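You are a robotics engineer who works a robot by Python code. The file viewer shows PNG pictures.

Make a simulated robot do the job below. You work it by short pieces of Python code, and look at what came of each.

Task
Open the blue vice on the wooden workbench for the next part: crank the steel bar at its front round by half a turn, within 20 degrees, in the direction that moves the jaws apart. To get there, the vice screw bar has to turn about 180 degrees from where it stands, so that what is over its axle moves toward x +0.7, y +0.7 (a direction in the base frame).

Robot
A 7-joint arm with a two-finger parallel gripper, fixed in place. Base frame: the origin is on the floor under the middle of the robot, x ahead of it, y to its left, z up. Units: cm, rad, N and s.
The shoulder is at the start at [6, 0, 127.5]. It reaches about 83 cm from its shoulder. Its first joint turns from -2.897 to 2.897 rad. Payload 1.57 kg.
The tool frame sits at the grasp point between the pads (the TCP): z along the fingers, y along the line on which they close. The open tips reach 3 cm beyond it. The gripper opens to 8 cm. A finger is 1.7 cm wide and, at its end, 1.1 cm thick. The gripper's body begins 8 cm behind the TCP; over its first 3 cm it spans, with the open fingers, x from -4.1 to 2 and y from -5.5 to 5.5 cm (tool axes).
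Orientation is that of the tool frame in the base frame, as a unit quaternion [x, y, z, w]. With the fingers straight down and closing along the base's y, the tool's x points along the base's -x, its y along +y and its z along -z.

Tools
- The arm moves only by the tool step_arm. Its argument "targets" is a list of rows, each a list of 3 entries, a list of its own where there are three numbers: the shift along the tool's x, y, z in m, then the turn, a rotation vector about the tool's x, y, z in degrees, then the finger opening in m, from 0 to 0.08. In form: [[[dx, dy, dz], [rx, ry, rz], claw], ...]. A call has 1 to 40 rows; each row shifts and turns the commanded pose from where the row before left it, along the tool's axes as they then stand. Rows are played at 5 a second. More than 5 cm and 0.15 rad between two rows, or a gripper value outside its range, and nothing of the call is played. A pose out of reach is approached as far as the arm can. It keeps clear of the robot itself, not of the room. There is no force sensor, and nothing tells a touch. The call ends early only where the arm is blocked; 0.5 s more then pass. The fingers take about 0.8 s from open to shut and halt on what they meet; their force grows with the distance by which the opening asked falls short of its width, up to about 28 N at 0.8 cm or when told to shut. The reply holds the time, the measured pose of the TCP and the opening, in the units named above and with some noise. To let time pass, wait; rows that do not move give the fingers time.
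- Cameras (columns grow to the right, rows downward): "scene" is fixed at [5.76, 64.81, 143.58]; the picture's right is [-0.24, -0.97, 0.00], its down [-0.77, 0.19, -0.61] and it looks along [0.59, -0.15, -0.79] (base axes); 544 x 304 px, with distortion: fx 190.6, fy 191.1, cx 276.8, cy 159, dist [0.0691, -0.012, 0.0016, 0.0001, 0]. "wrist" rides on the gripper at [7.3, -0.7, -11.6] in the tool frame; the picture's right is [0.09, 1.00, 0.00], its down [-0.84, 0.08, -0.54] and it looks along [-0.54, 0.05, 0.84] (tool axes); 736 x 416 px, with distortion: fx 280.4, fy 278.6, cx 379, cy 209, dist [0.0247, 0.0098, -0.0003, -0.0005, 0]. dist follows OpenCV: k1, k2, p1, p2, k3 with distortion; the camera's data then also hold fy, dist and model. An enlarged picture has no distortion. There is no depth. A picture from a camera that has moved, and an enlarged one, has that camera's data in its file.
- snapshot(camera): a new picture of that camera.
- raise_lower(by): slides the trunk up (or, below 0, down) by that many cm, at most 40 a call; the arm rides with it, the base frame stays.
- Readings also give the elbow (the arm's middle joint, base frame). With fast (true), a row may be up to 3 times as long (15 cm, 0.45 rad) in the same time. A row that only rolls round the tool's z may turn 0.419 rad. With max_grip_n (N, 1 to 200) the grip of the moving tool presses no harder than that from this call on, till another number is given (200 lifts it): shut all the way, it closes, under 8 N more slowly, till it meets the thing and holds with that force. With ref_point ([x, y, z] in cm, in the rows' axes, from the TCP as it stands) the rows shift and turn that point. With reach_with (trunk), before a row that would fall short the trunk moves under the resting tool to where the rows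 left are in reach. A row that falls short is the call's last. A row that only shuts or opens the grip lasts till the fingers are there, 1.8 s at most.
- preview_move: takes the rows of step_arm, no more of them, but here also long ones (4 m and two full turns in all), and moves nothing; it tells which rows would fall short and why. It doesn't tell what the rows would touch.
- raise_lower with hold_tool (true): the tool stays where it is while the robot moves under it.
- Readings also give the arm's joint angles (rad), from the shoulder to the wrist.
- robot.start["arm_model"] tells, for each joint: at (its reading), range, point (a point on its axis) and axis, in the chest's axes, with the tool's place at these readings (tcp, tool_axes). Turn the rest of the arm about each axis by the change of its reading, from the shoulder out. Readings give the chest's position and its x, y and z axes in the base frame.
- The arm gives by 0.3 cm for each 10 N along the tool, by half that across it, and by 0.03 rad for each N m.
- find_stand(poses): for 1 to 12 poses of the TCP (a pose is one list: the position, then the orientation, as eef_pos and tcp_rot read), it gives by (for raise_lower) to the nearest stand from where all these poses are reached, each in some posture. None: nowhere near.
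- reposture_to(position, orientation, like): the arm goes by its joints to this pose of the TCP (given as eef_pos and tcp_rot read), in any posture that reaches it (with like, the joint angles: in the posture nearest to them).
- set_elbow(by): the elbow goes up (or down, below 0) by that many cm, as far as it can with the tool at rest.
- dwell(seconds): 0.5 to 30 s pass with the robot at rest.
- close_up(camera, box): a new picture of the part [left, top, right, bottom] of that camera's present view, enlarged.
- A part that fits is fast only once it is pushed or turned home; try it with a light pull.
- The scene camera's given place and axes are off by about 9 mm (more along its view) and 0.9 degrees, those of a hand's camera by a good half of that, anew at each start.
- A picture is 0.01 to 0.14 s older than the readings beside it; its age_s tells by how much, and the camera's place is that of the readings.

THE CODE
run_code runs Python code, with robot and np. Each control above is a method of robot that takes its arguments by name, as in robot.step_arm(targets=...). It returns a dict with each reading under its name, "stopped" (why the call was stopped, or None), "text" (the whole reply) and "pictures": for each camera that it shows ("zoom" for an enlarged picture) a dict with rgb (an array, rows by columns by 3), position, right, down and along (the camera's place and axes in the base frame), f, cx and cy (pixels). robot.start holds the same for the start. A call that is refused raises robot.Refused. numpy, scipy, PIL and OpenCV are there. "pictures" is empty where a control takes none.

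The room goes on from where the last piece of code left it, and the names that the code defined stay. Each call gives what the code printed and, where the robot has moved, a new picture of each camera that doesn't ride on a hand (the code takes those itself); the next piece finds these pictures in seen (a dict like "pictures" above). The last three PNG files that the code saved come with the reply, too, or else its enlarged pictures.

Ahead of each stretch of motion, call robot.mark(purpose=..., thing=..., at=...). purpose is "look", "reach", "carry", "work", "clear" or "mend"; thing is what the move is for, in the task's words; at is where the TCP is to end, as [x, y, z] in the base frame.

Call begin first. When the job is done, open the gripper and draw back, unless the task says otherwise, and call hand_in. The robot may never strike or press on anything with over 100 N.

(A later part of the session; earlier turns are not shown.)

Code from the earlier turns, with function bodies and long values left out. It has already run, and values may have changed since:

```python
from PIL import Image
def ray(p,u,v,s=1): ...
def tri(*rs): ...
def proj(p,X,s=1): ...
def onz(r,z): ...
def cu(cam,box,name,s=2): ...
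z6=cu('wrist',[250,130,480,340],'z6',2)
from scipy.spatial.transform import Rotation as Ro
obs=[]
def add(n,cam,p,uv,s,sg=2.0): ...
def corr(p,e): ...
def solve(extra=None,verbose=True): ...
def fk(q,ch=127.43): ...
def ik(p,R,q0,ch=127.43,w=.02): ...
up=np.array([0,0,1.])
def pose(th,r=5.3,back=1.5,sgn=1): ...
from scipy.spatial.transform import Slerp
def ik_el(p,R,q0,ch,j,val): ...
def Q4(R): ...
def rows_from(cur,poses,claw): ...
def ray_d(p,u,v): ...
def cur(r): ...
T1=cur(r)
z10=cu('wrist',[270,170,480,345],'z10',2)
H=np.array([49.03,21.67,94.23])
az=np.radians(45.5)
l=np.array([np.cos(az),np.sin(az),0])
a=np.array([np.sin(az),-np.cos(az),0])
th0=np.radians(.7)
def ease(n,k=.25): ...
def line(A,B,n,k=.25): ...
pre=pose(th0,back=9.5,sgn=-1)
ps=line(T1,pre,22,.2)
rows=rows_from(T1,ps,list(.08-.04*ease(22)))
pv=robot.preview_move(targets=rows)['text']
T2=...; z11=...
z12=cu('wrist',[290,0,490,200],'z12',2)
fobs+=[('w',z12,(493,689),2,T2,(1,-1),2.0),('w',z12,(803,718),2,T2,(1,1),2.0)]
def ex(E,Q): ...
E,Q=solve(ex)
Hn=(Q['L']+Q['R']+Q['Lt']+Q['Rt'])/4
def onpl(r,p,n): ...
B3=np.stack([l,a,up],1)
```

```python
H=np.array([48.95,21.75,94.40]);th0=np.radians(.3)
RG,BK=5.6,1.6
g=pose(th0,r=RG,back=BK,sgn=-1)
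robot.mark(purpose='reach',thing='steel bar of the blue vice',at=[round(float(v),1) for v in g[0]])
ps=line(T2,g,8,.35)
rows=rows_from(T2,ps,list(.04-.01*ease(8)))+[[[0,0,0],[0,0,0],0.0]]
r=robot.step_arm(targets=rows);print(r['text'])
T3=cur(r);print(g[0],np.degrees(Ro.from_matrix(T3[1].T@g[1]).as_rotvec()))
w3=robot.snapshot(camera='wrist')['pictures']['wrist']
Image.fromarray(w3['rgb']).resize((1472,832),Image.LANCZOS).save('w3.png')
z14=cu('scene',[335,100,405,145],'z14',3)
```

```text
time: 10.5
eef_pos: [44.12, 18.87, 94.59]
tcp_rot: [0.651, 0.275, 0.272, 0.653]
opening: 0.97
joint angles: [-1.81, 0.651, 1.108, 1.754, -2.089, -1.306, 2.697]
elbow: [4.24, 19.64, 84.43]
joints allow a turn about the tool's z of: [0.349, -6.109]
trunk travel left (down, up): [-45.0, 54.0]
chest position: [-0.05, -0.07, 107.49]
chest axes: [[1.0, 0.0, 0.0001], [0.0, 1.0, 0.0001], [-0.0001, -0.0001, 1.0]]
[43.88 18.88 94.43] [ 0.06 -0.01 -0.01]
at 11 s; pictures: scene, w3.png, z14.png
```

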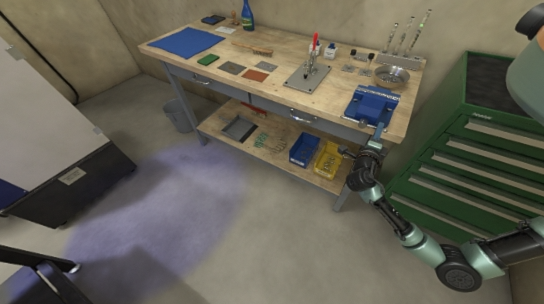

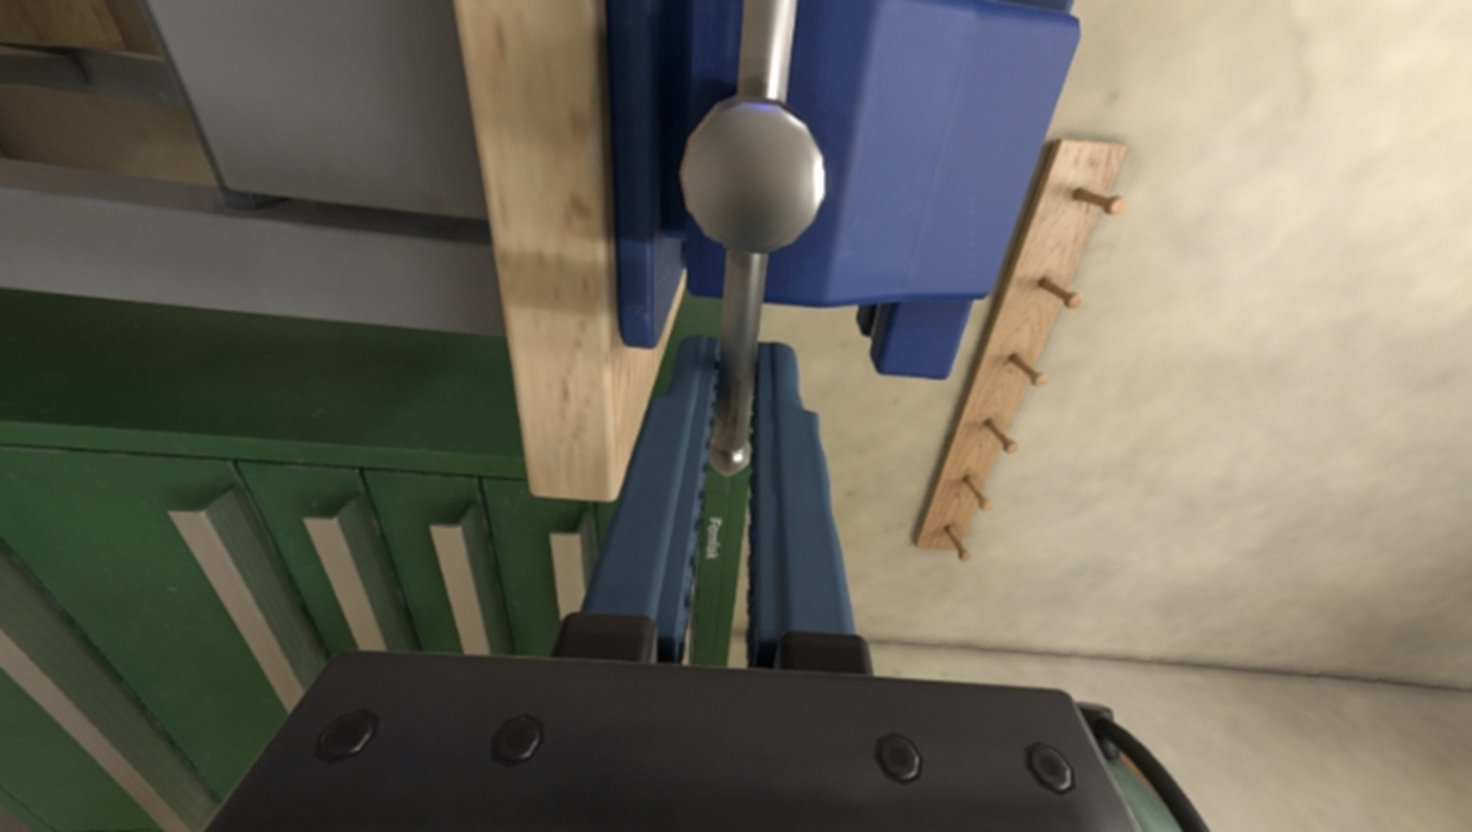

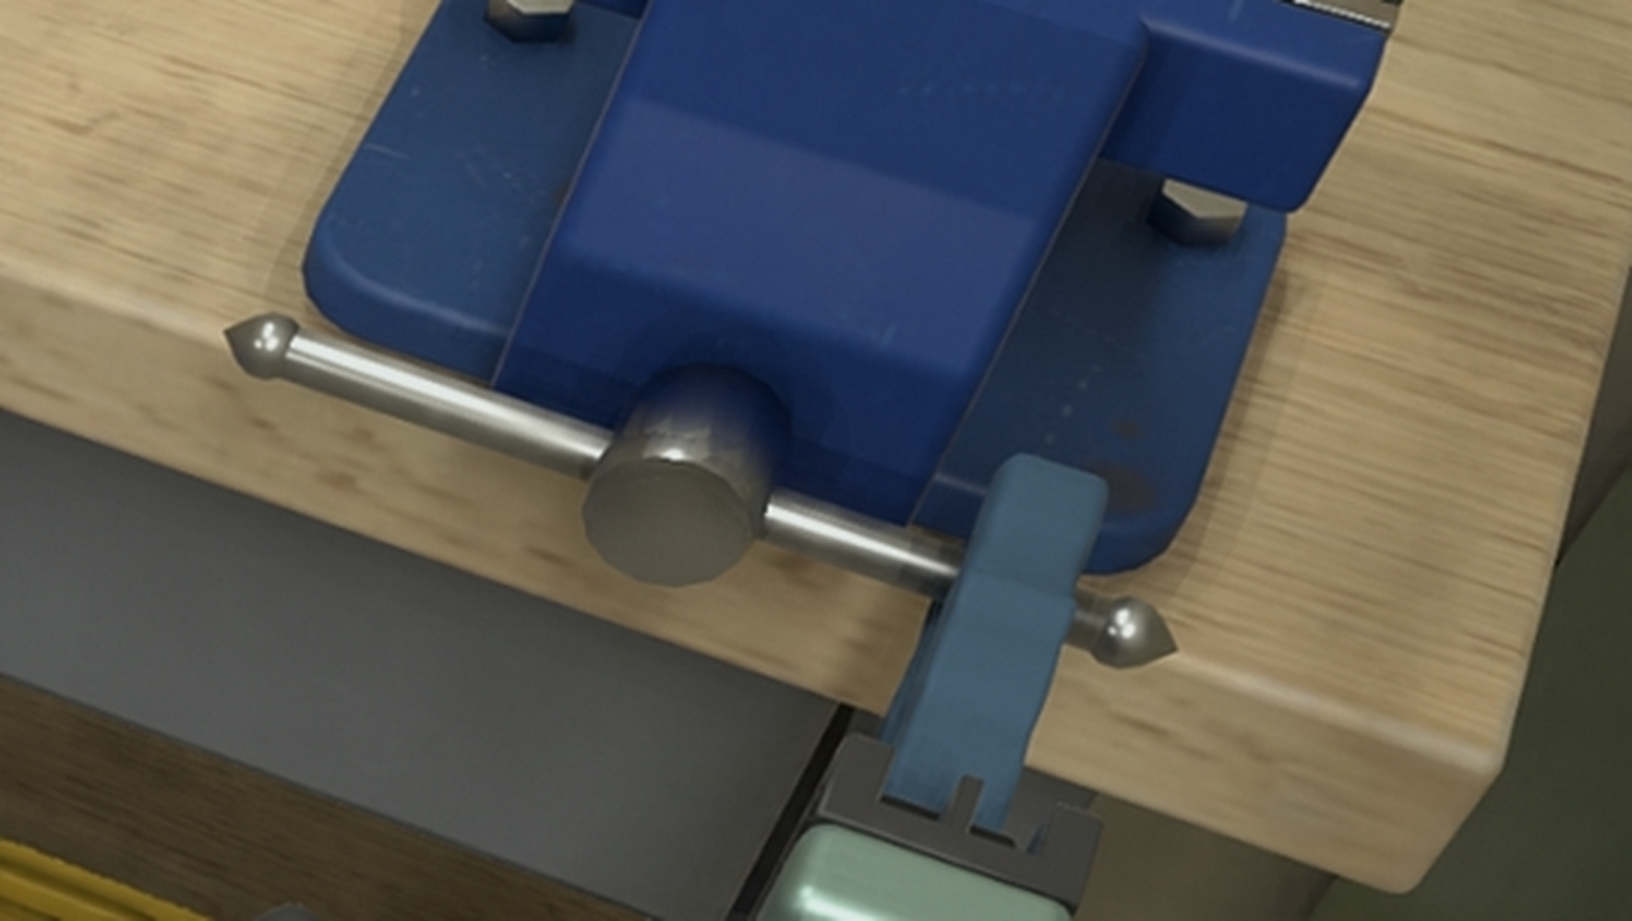

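```python
# axle in the tool frame, from the wrist picture and from the readings
o,d=ray_d(corr(w3,E['w']),753/2-.25,177/2-.25)
Fw=onpl((o,d),H-1.05*a,a)
print('hub in tool, picture',T3[1].T@(Fw-T3[0]),' readings',T3[1].T@(H-1.05*a-T3[0]))
c_t=(T3[1].T@(Fw-T3[0])+T3[1].T@(H-1.05*a-T3[0]))/2
C=T3[0]+T3[1]@c_t
def turn(T,deg,out=0):
    R=Ro.from_rotvec(-a*np.radians(deg)).as_matrix()
    return C+R@(T[0]-C)-out*a,R@T[1]
ps=[turn(T3,180*s,.2*s) for s in ease(36,.2)]
rows=rows_from(T3,ps,0.0)
print(max(np.radians(np.linalg.norm(x[1])) for x in rows),ps[17][0],ps[-1][0])
pv=robot.preview_move(targets=rows)['text'];print(pv)
if pv.startswith('every') and np.linalg.norm(Fw-(H-1.05*a))<.4:
    robot.mark(purpose='work',thing='steel bar of the blue vice',at=[round(float(v),1) for v in ps[-1][0]])
    r=robot.step_arm(targets=rows);print(r['text'])
    T4=cur(r);print(ps[-1][0],np.degrees(Ro.from_matrix(T4[1].T@ps[-1][1]).as_rotvec()))
    w4=robot.snapshot(camera='wrist')['pictures']['wrist']
    Image.fromarray(w4['rgb']).resize((1472,832),Image.LANCZOS).save('w4.png')
    z15=cu('scene',[335,92,405,137],'z15',3)
```

```text
hub in tool, picture [5.63 0.07 0.38]  readings [ 5.44 -0.16  0.38]
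0.10204991406849549 [ 47.98  22.94 100.05] [51.73 26.9  94.44]
every row is in reach
time: 17.9
eef_pos: [51.68, 26.75, 94.47]
tcp_rot: [0.277, -0.651, 0.654, -0.267]
opening: 0.97
joint angles: [-1.508, 1.044, 1.171, 1.152, -2.466, -1.283, -0.12]
elbow: [10.49, 26.47, 93.47]
joints allow a turn about the tool's z of: [3.316, -2.967]
trunk travel left (down, up): [-45.0, 54.0]
chest position: [-0.01, -0.17, 107.35]
chest axes: [[1.0, 0.0, 0.0003], [0.0, 1.0, 0.0006], [-0.0003, -0.0006, 1.0]]
[51.73 26.9  94.44] [ 0.03 -0.23  0.55]
at 18 s; pictures: scene, w4.png, z15.png
```

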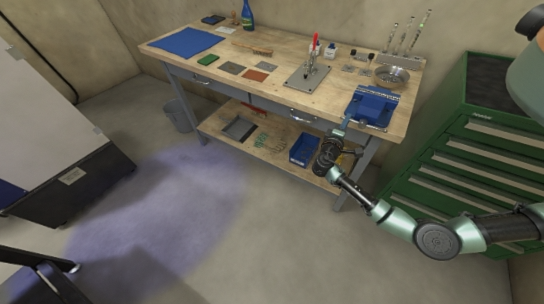

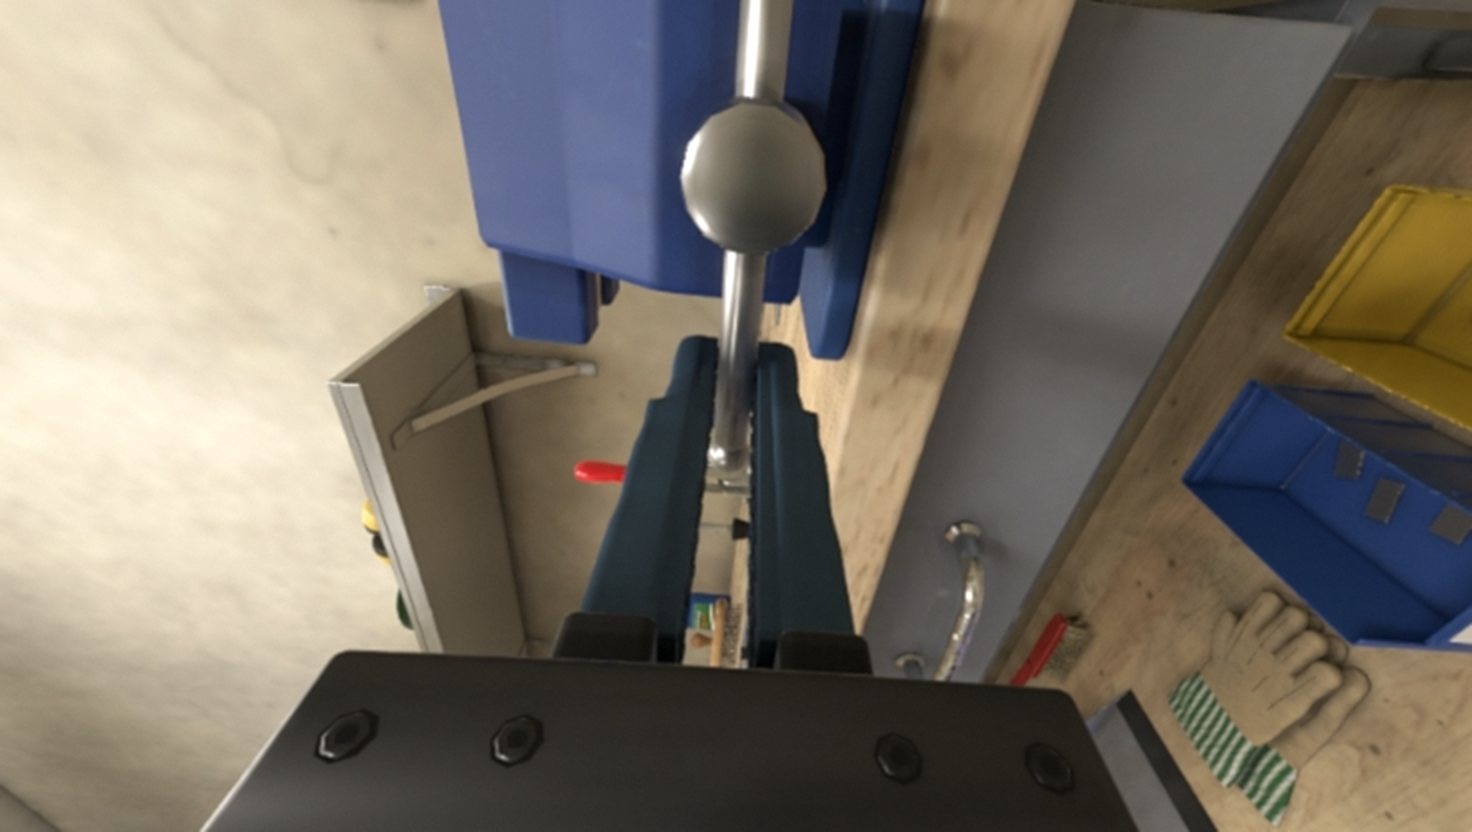

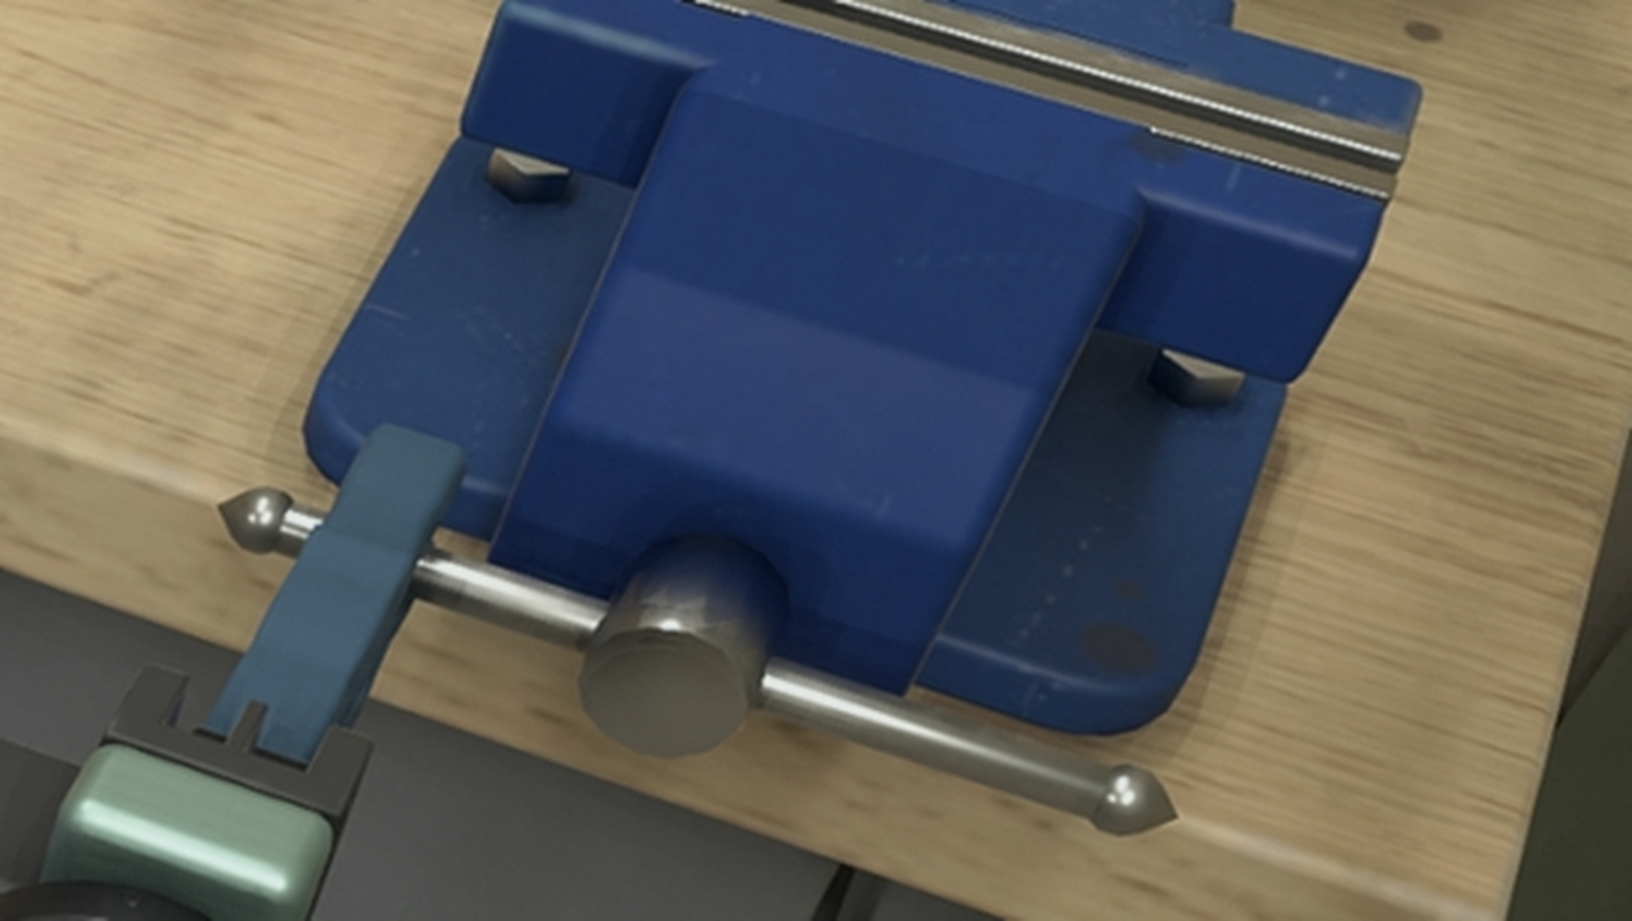

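```python
end=(T4[0]-12*a-3*l,T4[1])
robot.mark(purpose='clear',thing='steel bar of the blue vice',at=[round(float(v),1) for v in end[0]])
ss=ease(10,.3)
ps=[(T4[0]-12*s*a-3*s*s*l,T4[1]) for s in ss]
rows=[[[0,0,0],[0,0,0],0.035]]+rows_from(T4,ps,list(.035+.045*ss))
pv=robot.preview_move(targets=rows)['text'];print(pv)
if pv.startswith('every'):
    r=robot.step_arm(targets=rows);print(r['text'])
    z16=cu('scene',[335,92,405,137],'z16',3)
    z17=cu('scene',[355,85,405,113],'z17',3)
    w5=robot.snapshot(camera='wrist')['pictures']['wrist']
    Image.fromarray(w5['rgb']).resize((1472,832),Image.LANCZOS).save('w5.png')
```

```text
every row is in reach
time: 21.0
eef_pos: [40.96, 33.1, 94.28]
tcp_rot: [-0.278, 0.652, -0.651, 0.27]
opening: 7.89
joint angles: [-1.724, 1.037, 1.143, 1.124, -2.468, -1.531, -0.112]
elbow: [4.47, 26.24, 93.23]
joints allow a turn about the tool's z of: [3.316, -2.967]
trunk travel left (down, up): [-45.0, 54.0]
chest position: [-0.07, -0.09, 107.5]
chest axes: [[1.0, 0.0, 0.0], [0.0, 1.0, 0.0], [0.0, 0.0, 1.0]]
at 21 s; pictures: scene, z16.png, z17.png, w5.png
```

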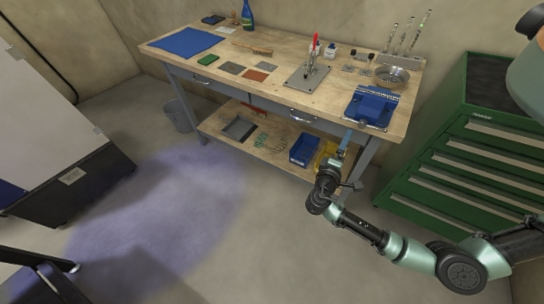

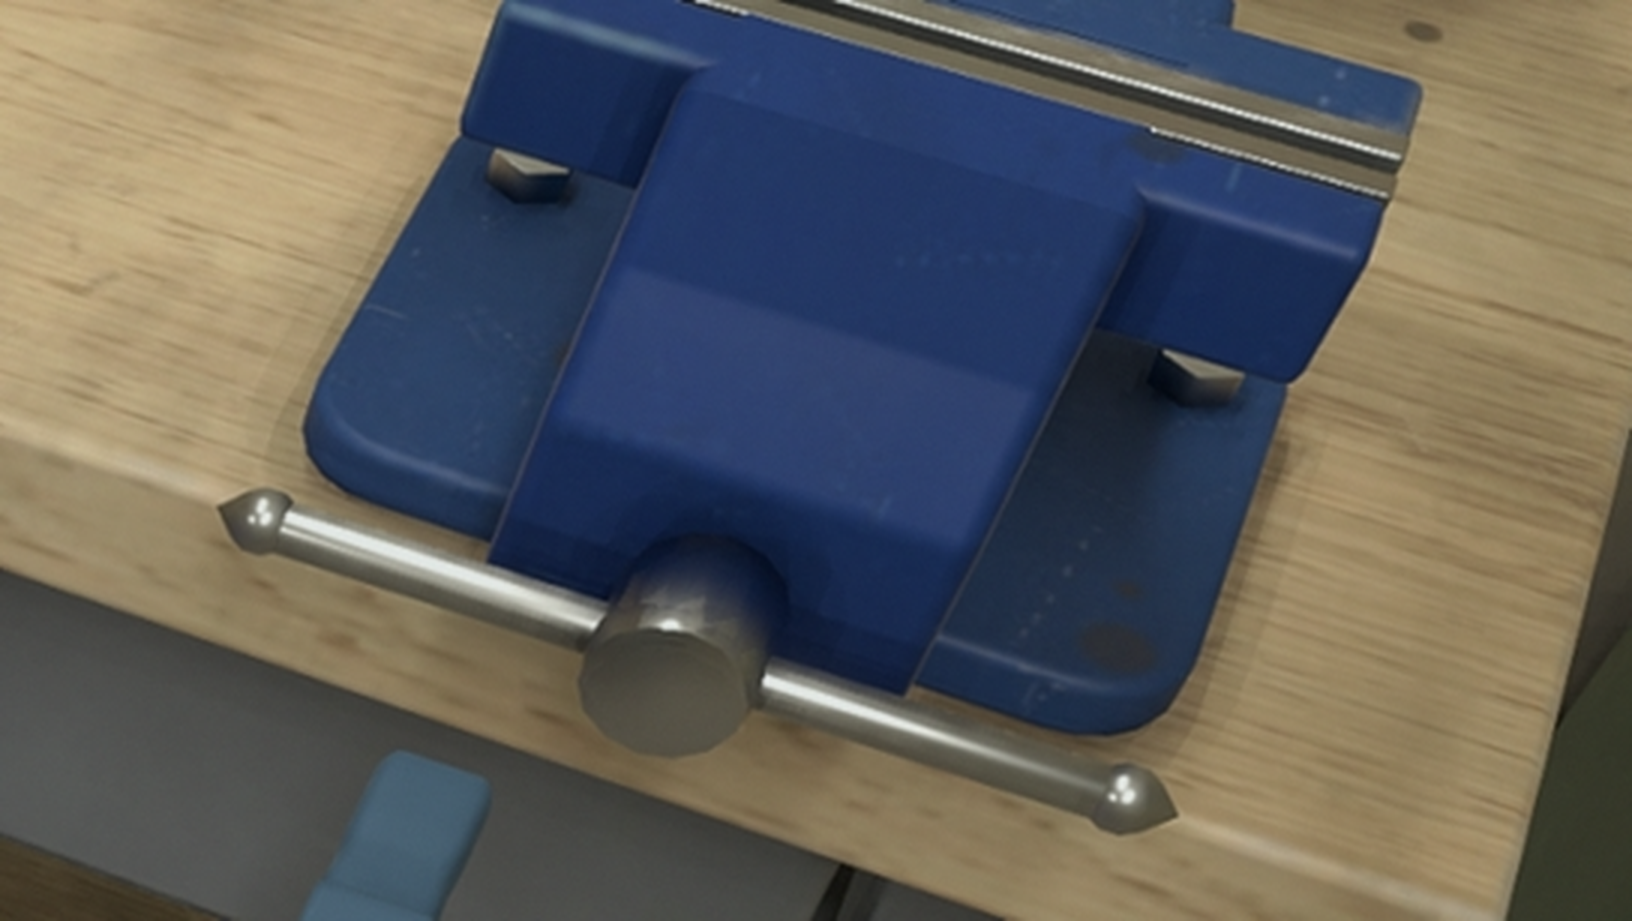

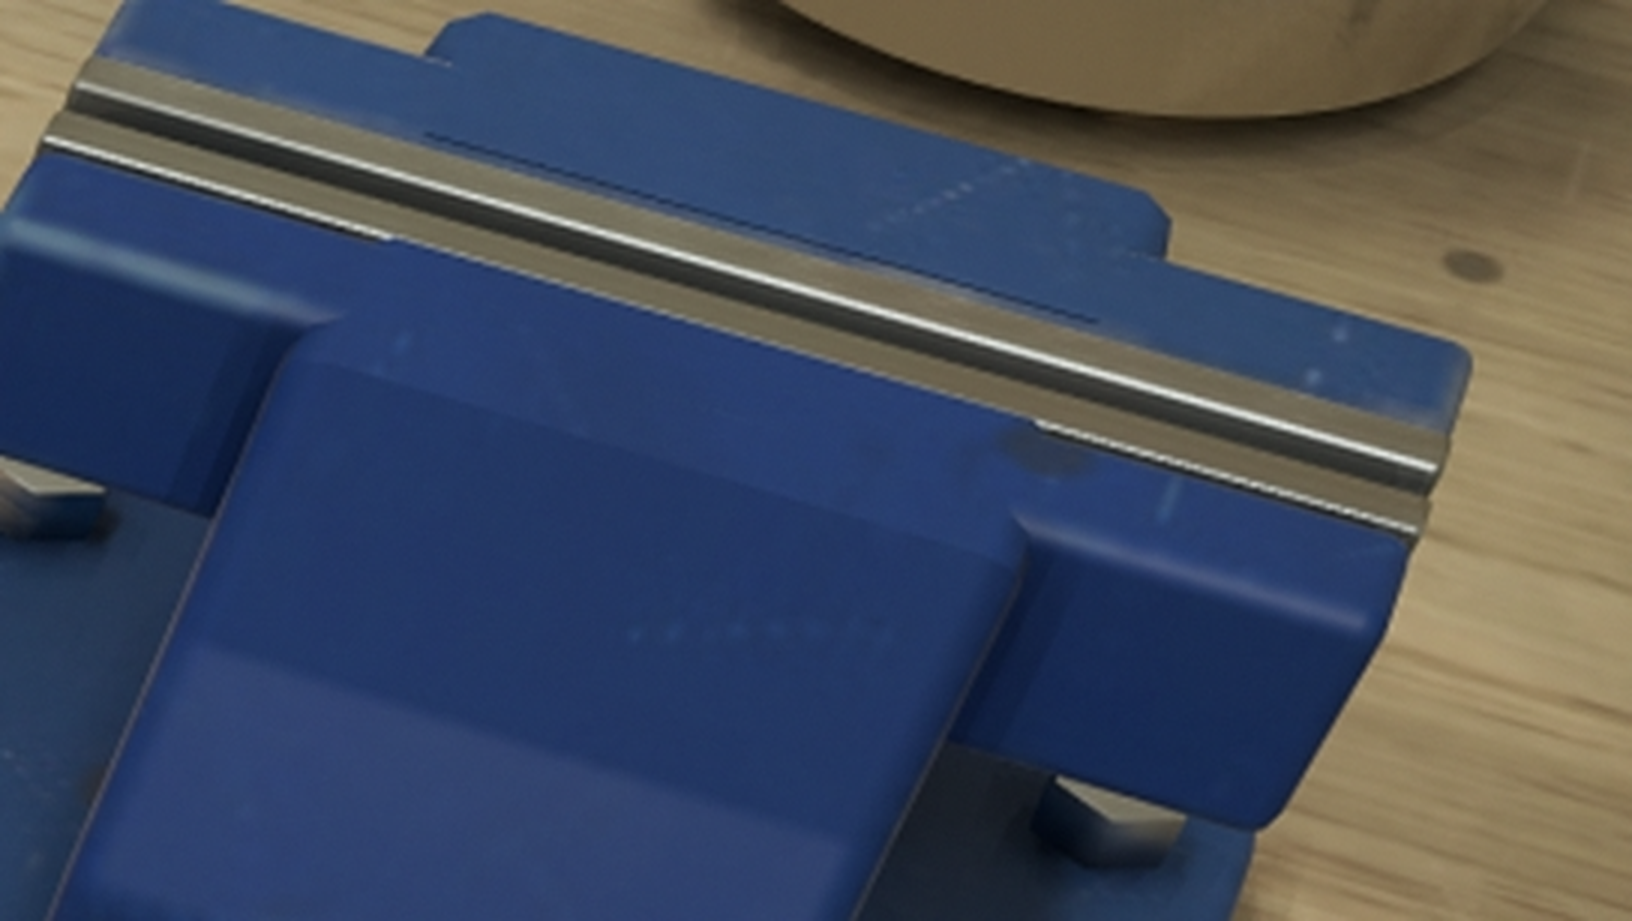

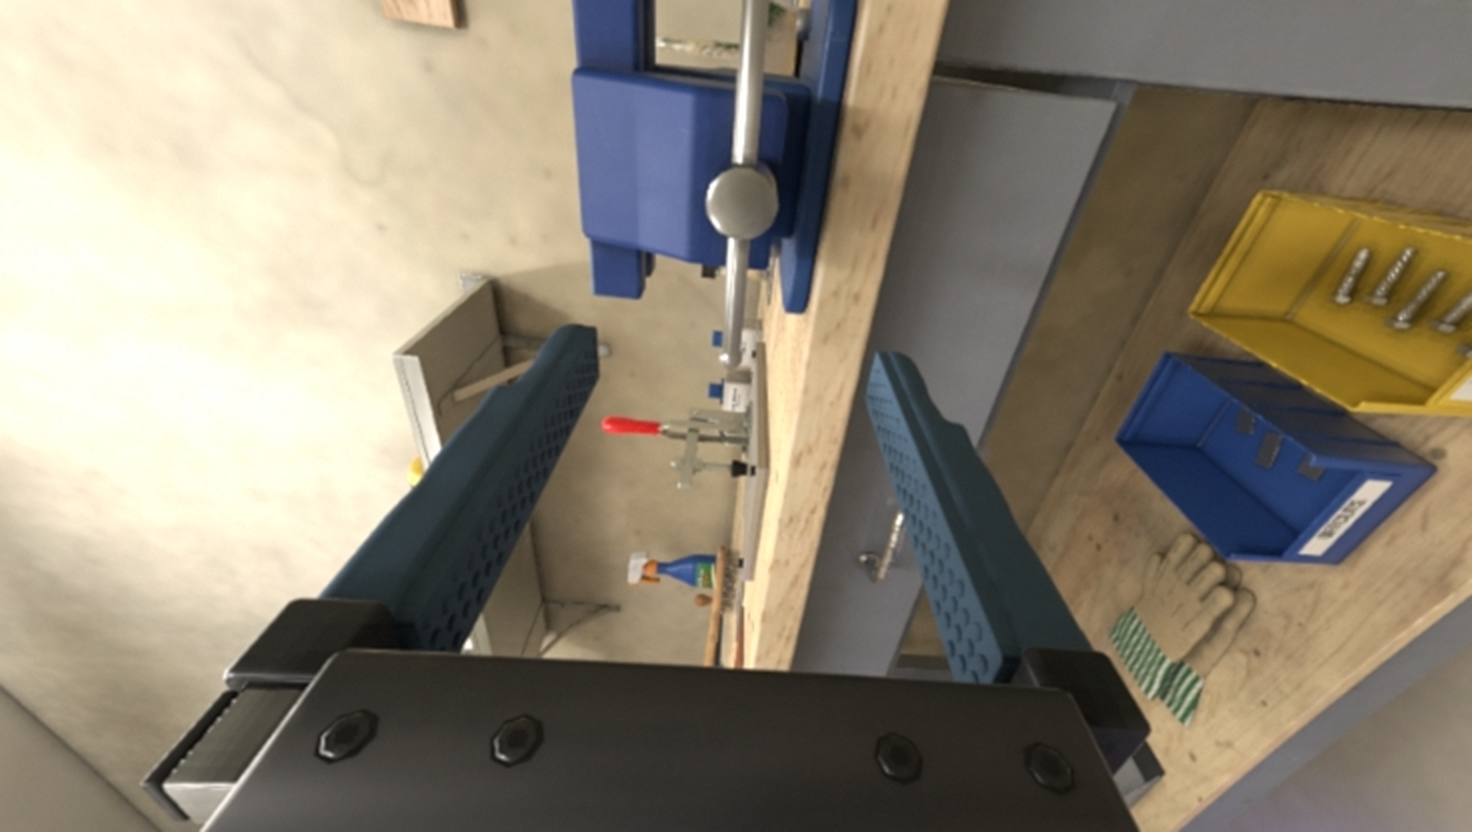

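```python
def ang(p,Lp,Rp,out):
    c=corr(p,E['s']);A=onpl(ray(c,*Lp,3),H-out*a,a);B=onpl(ray(c,*Rp,3),H-out*a,a);d=B-A
    return np.degrees(np.arctan2(d[2],-d@l))
b=ang(z11,(224,492),(1179,810),0);e=ang(z16,(217,509),(1179,814),.3)
print('before',b,'after',e,'turn',180+e-b)
```

```text
before 0.1912267085260934 after 1.3187311657217151 turn 181.1275044571956
at 21 s; pictures: none, as the robot has not moved
```

Request:
hand_in()

```text
Handed in.
```

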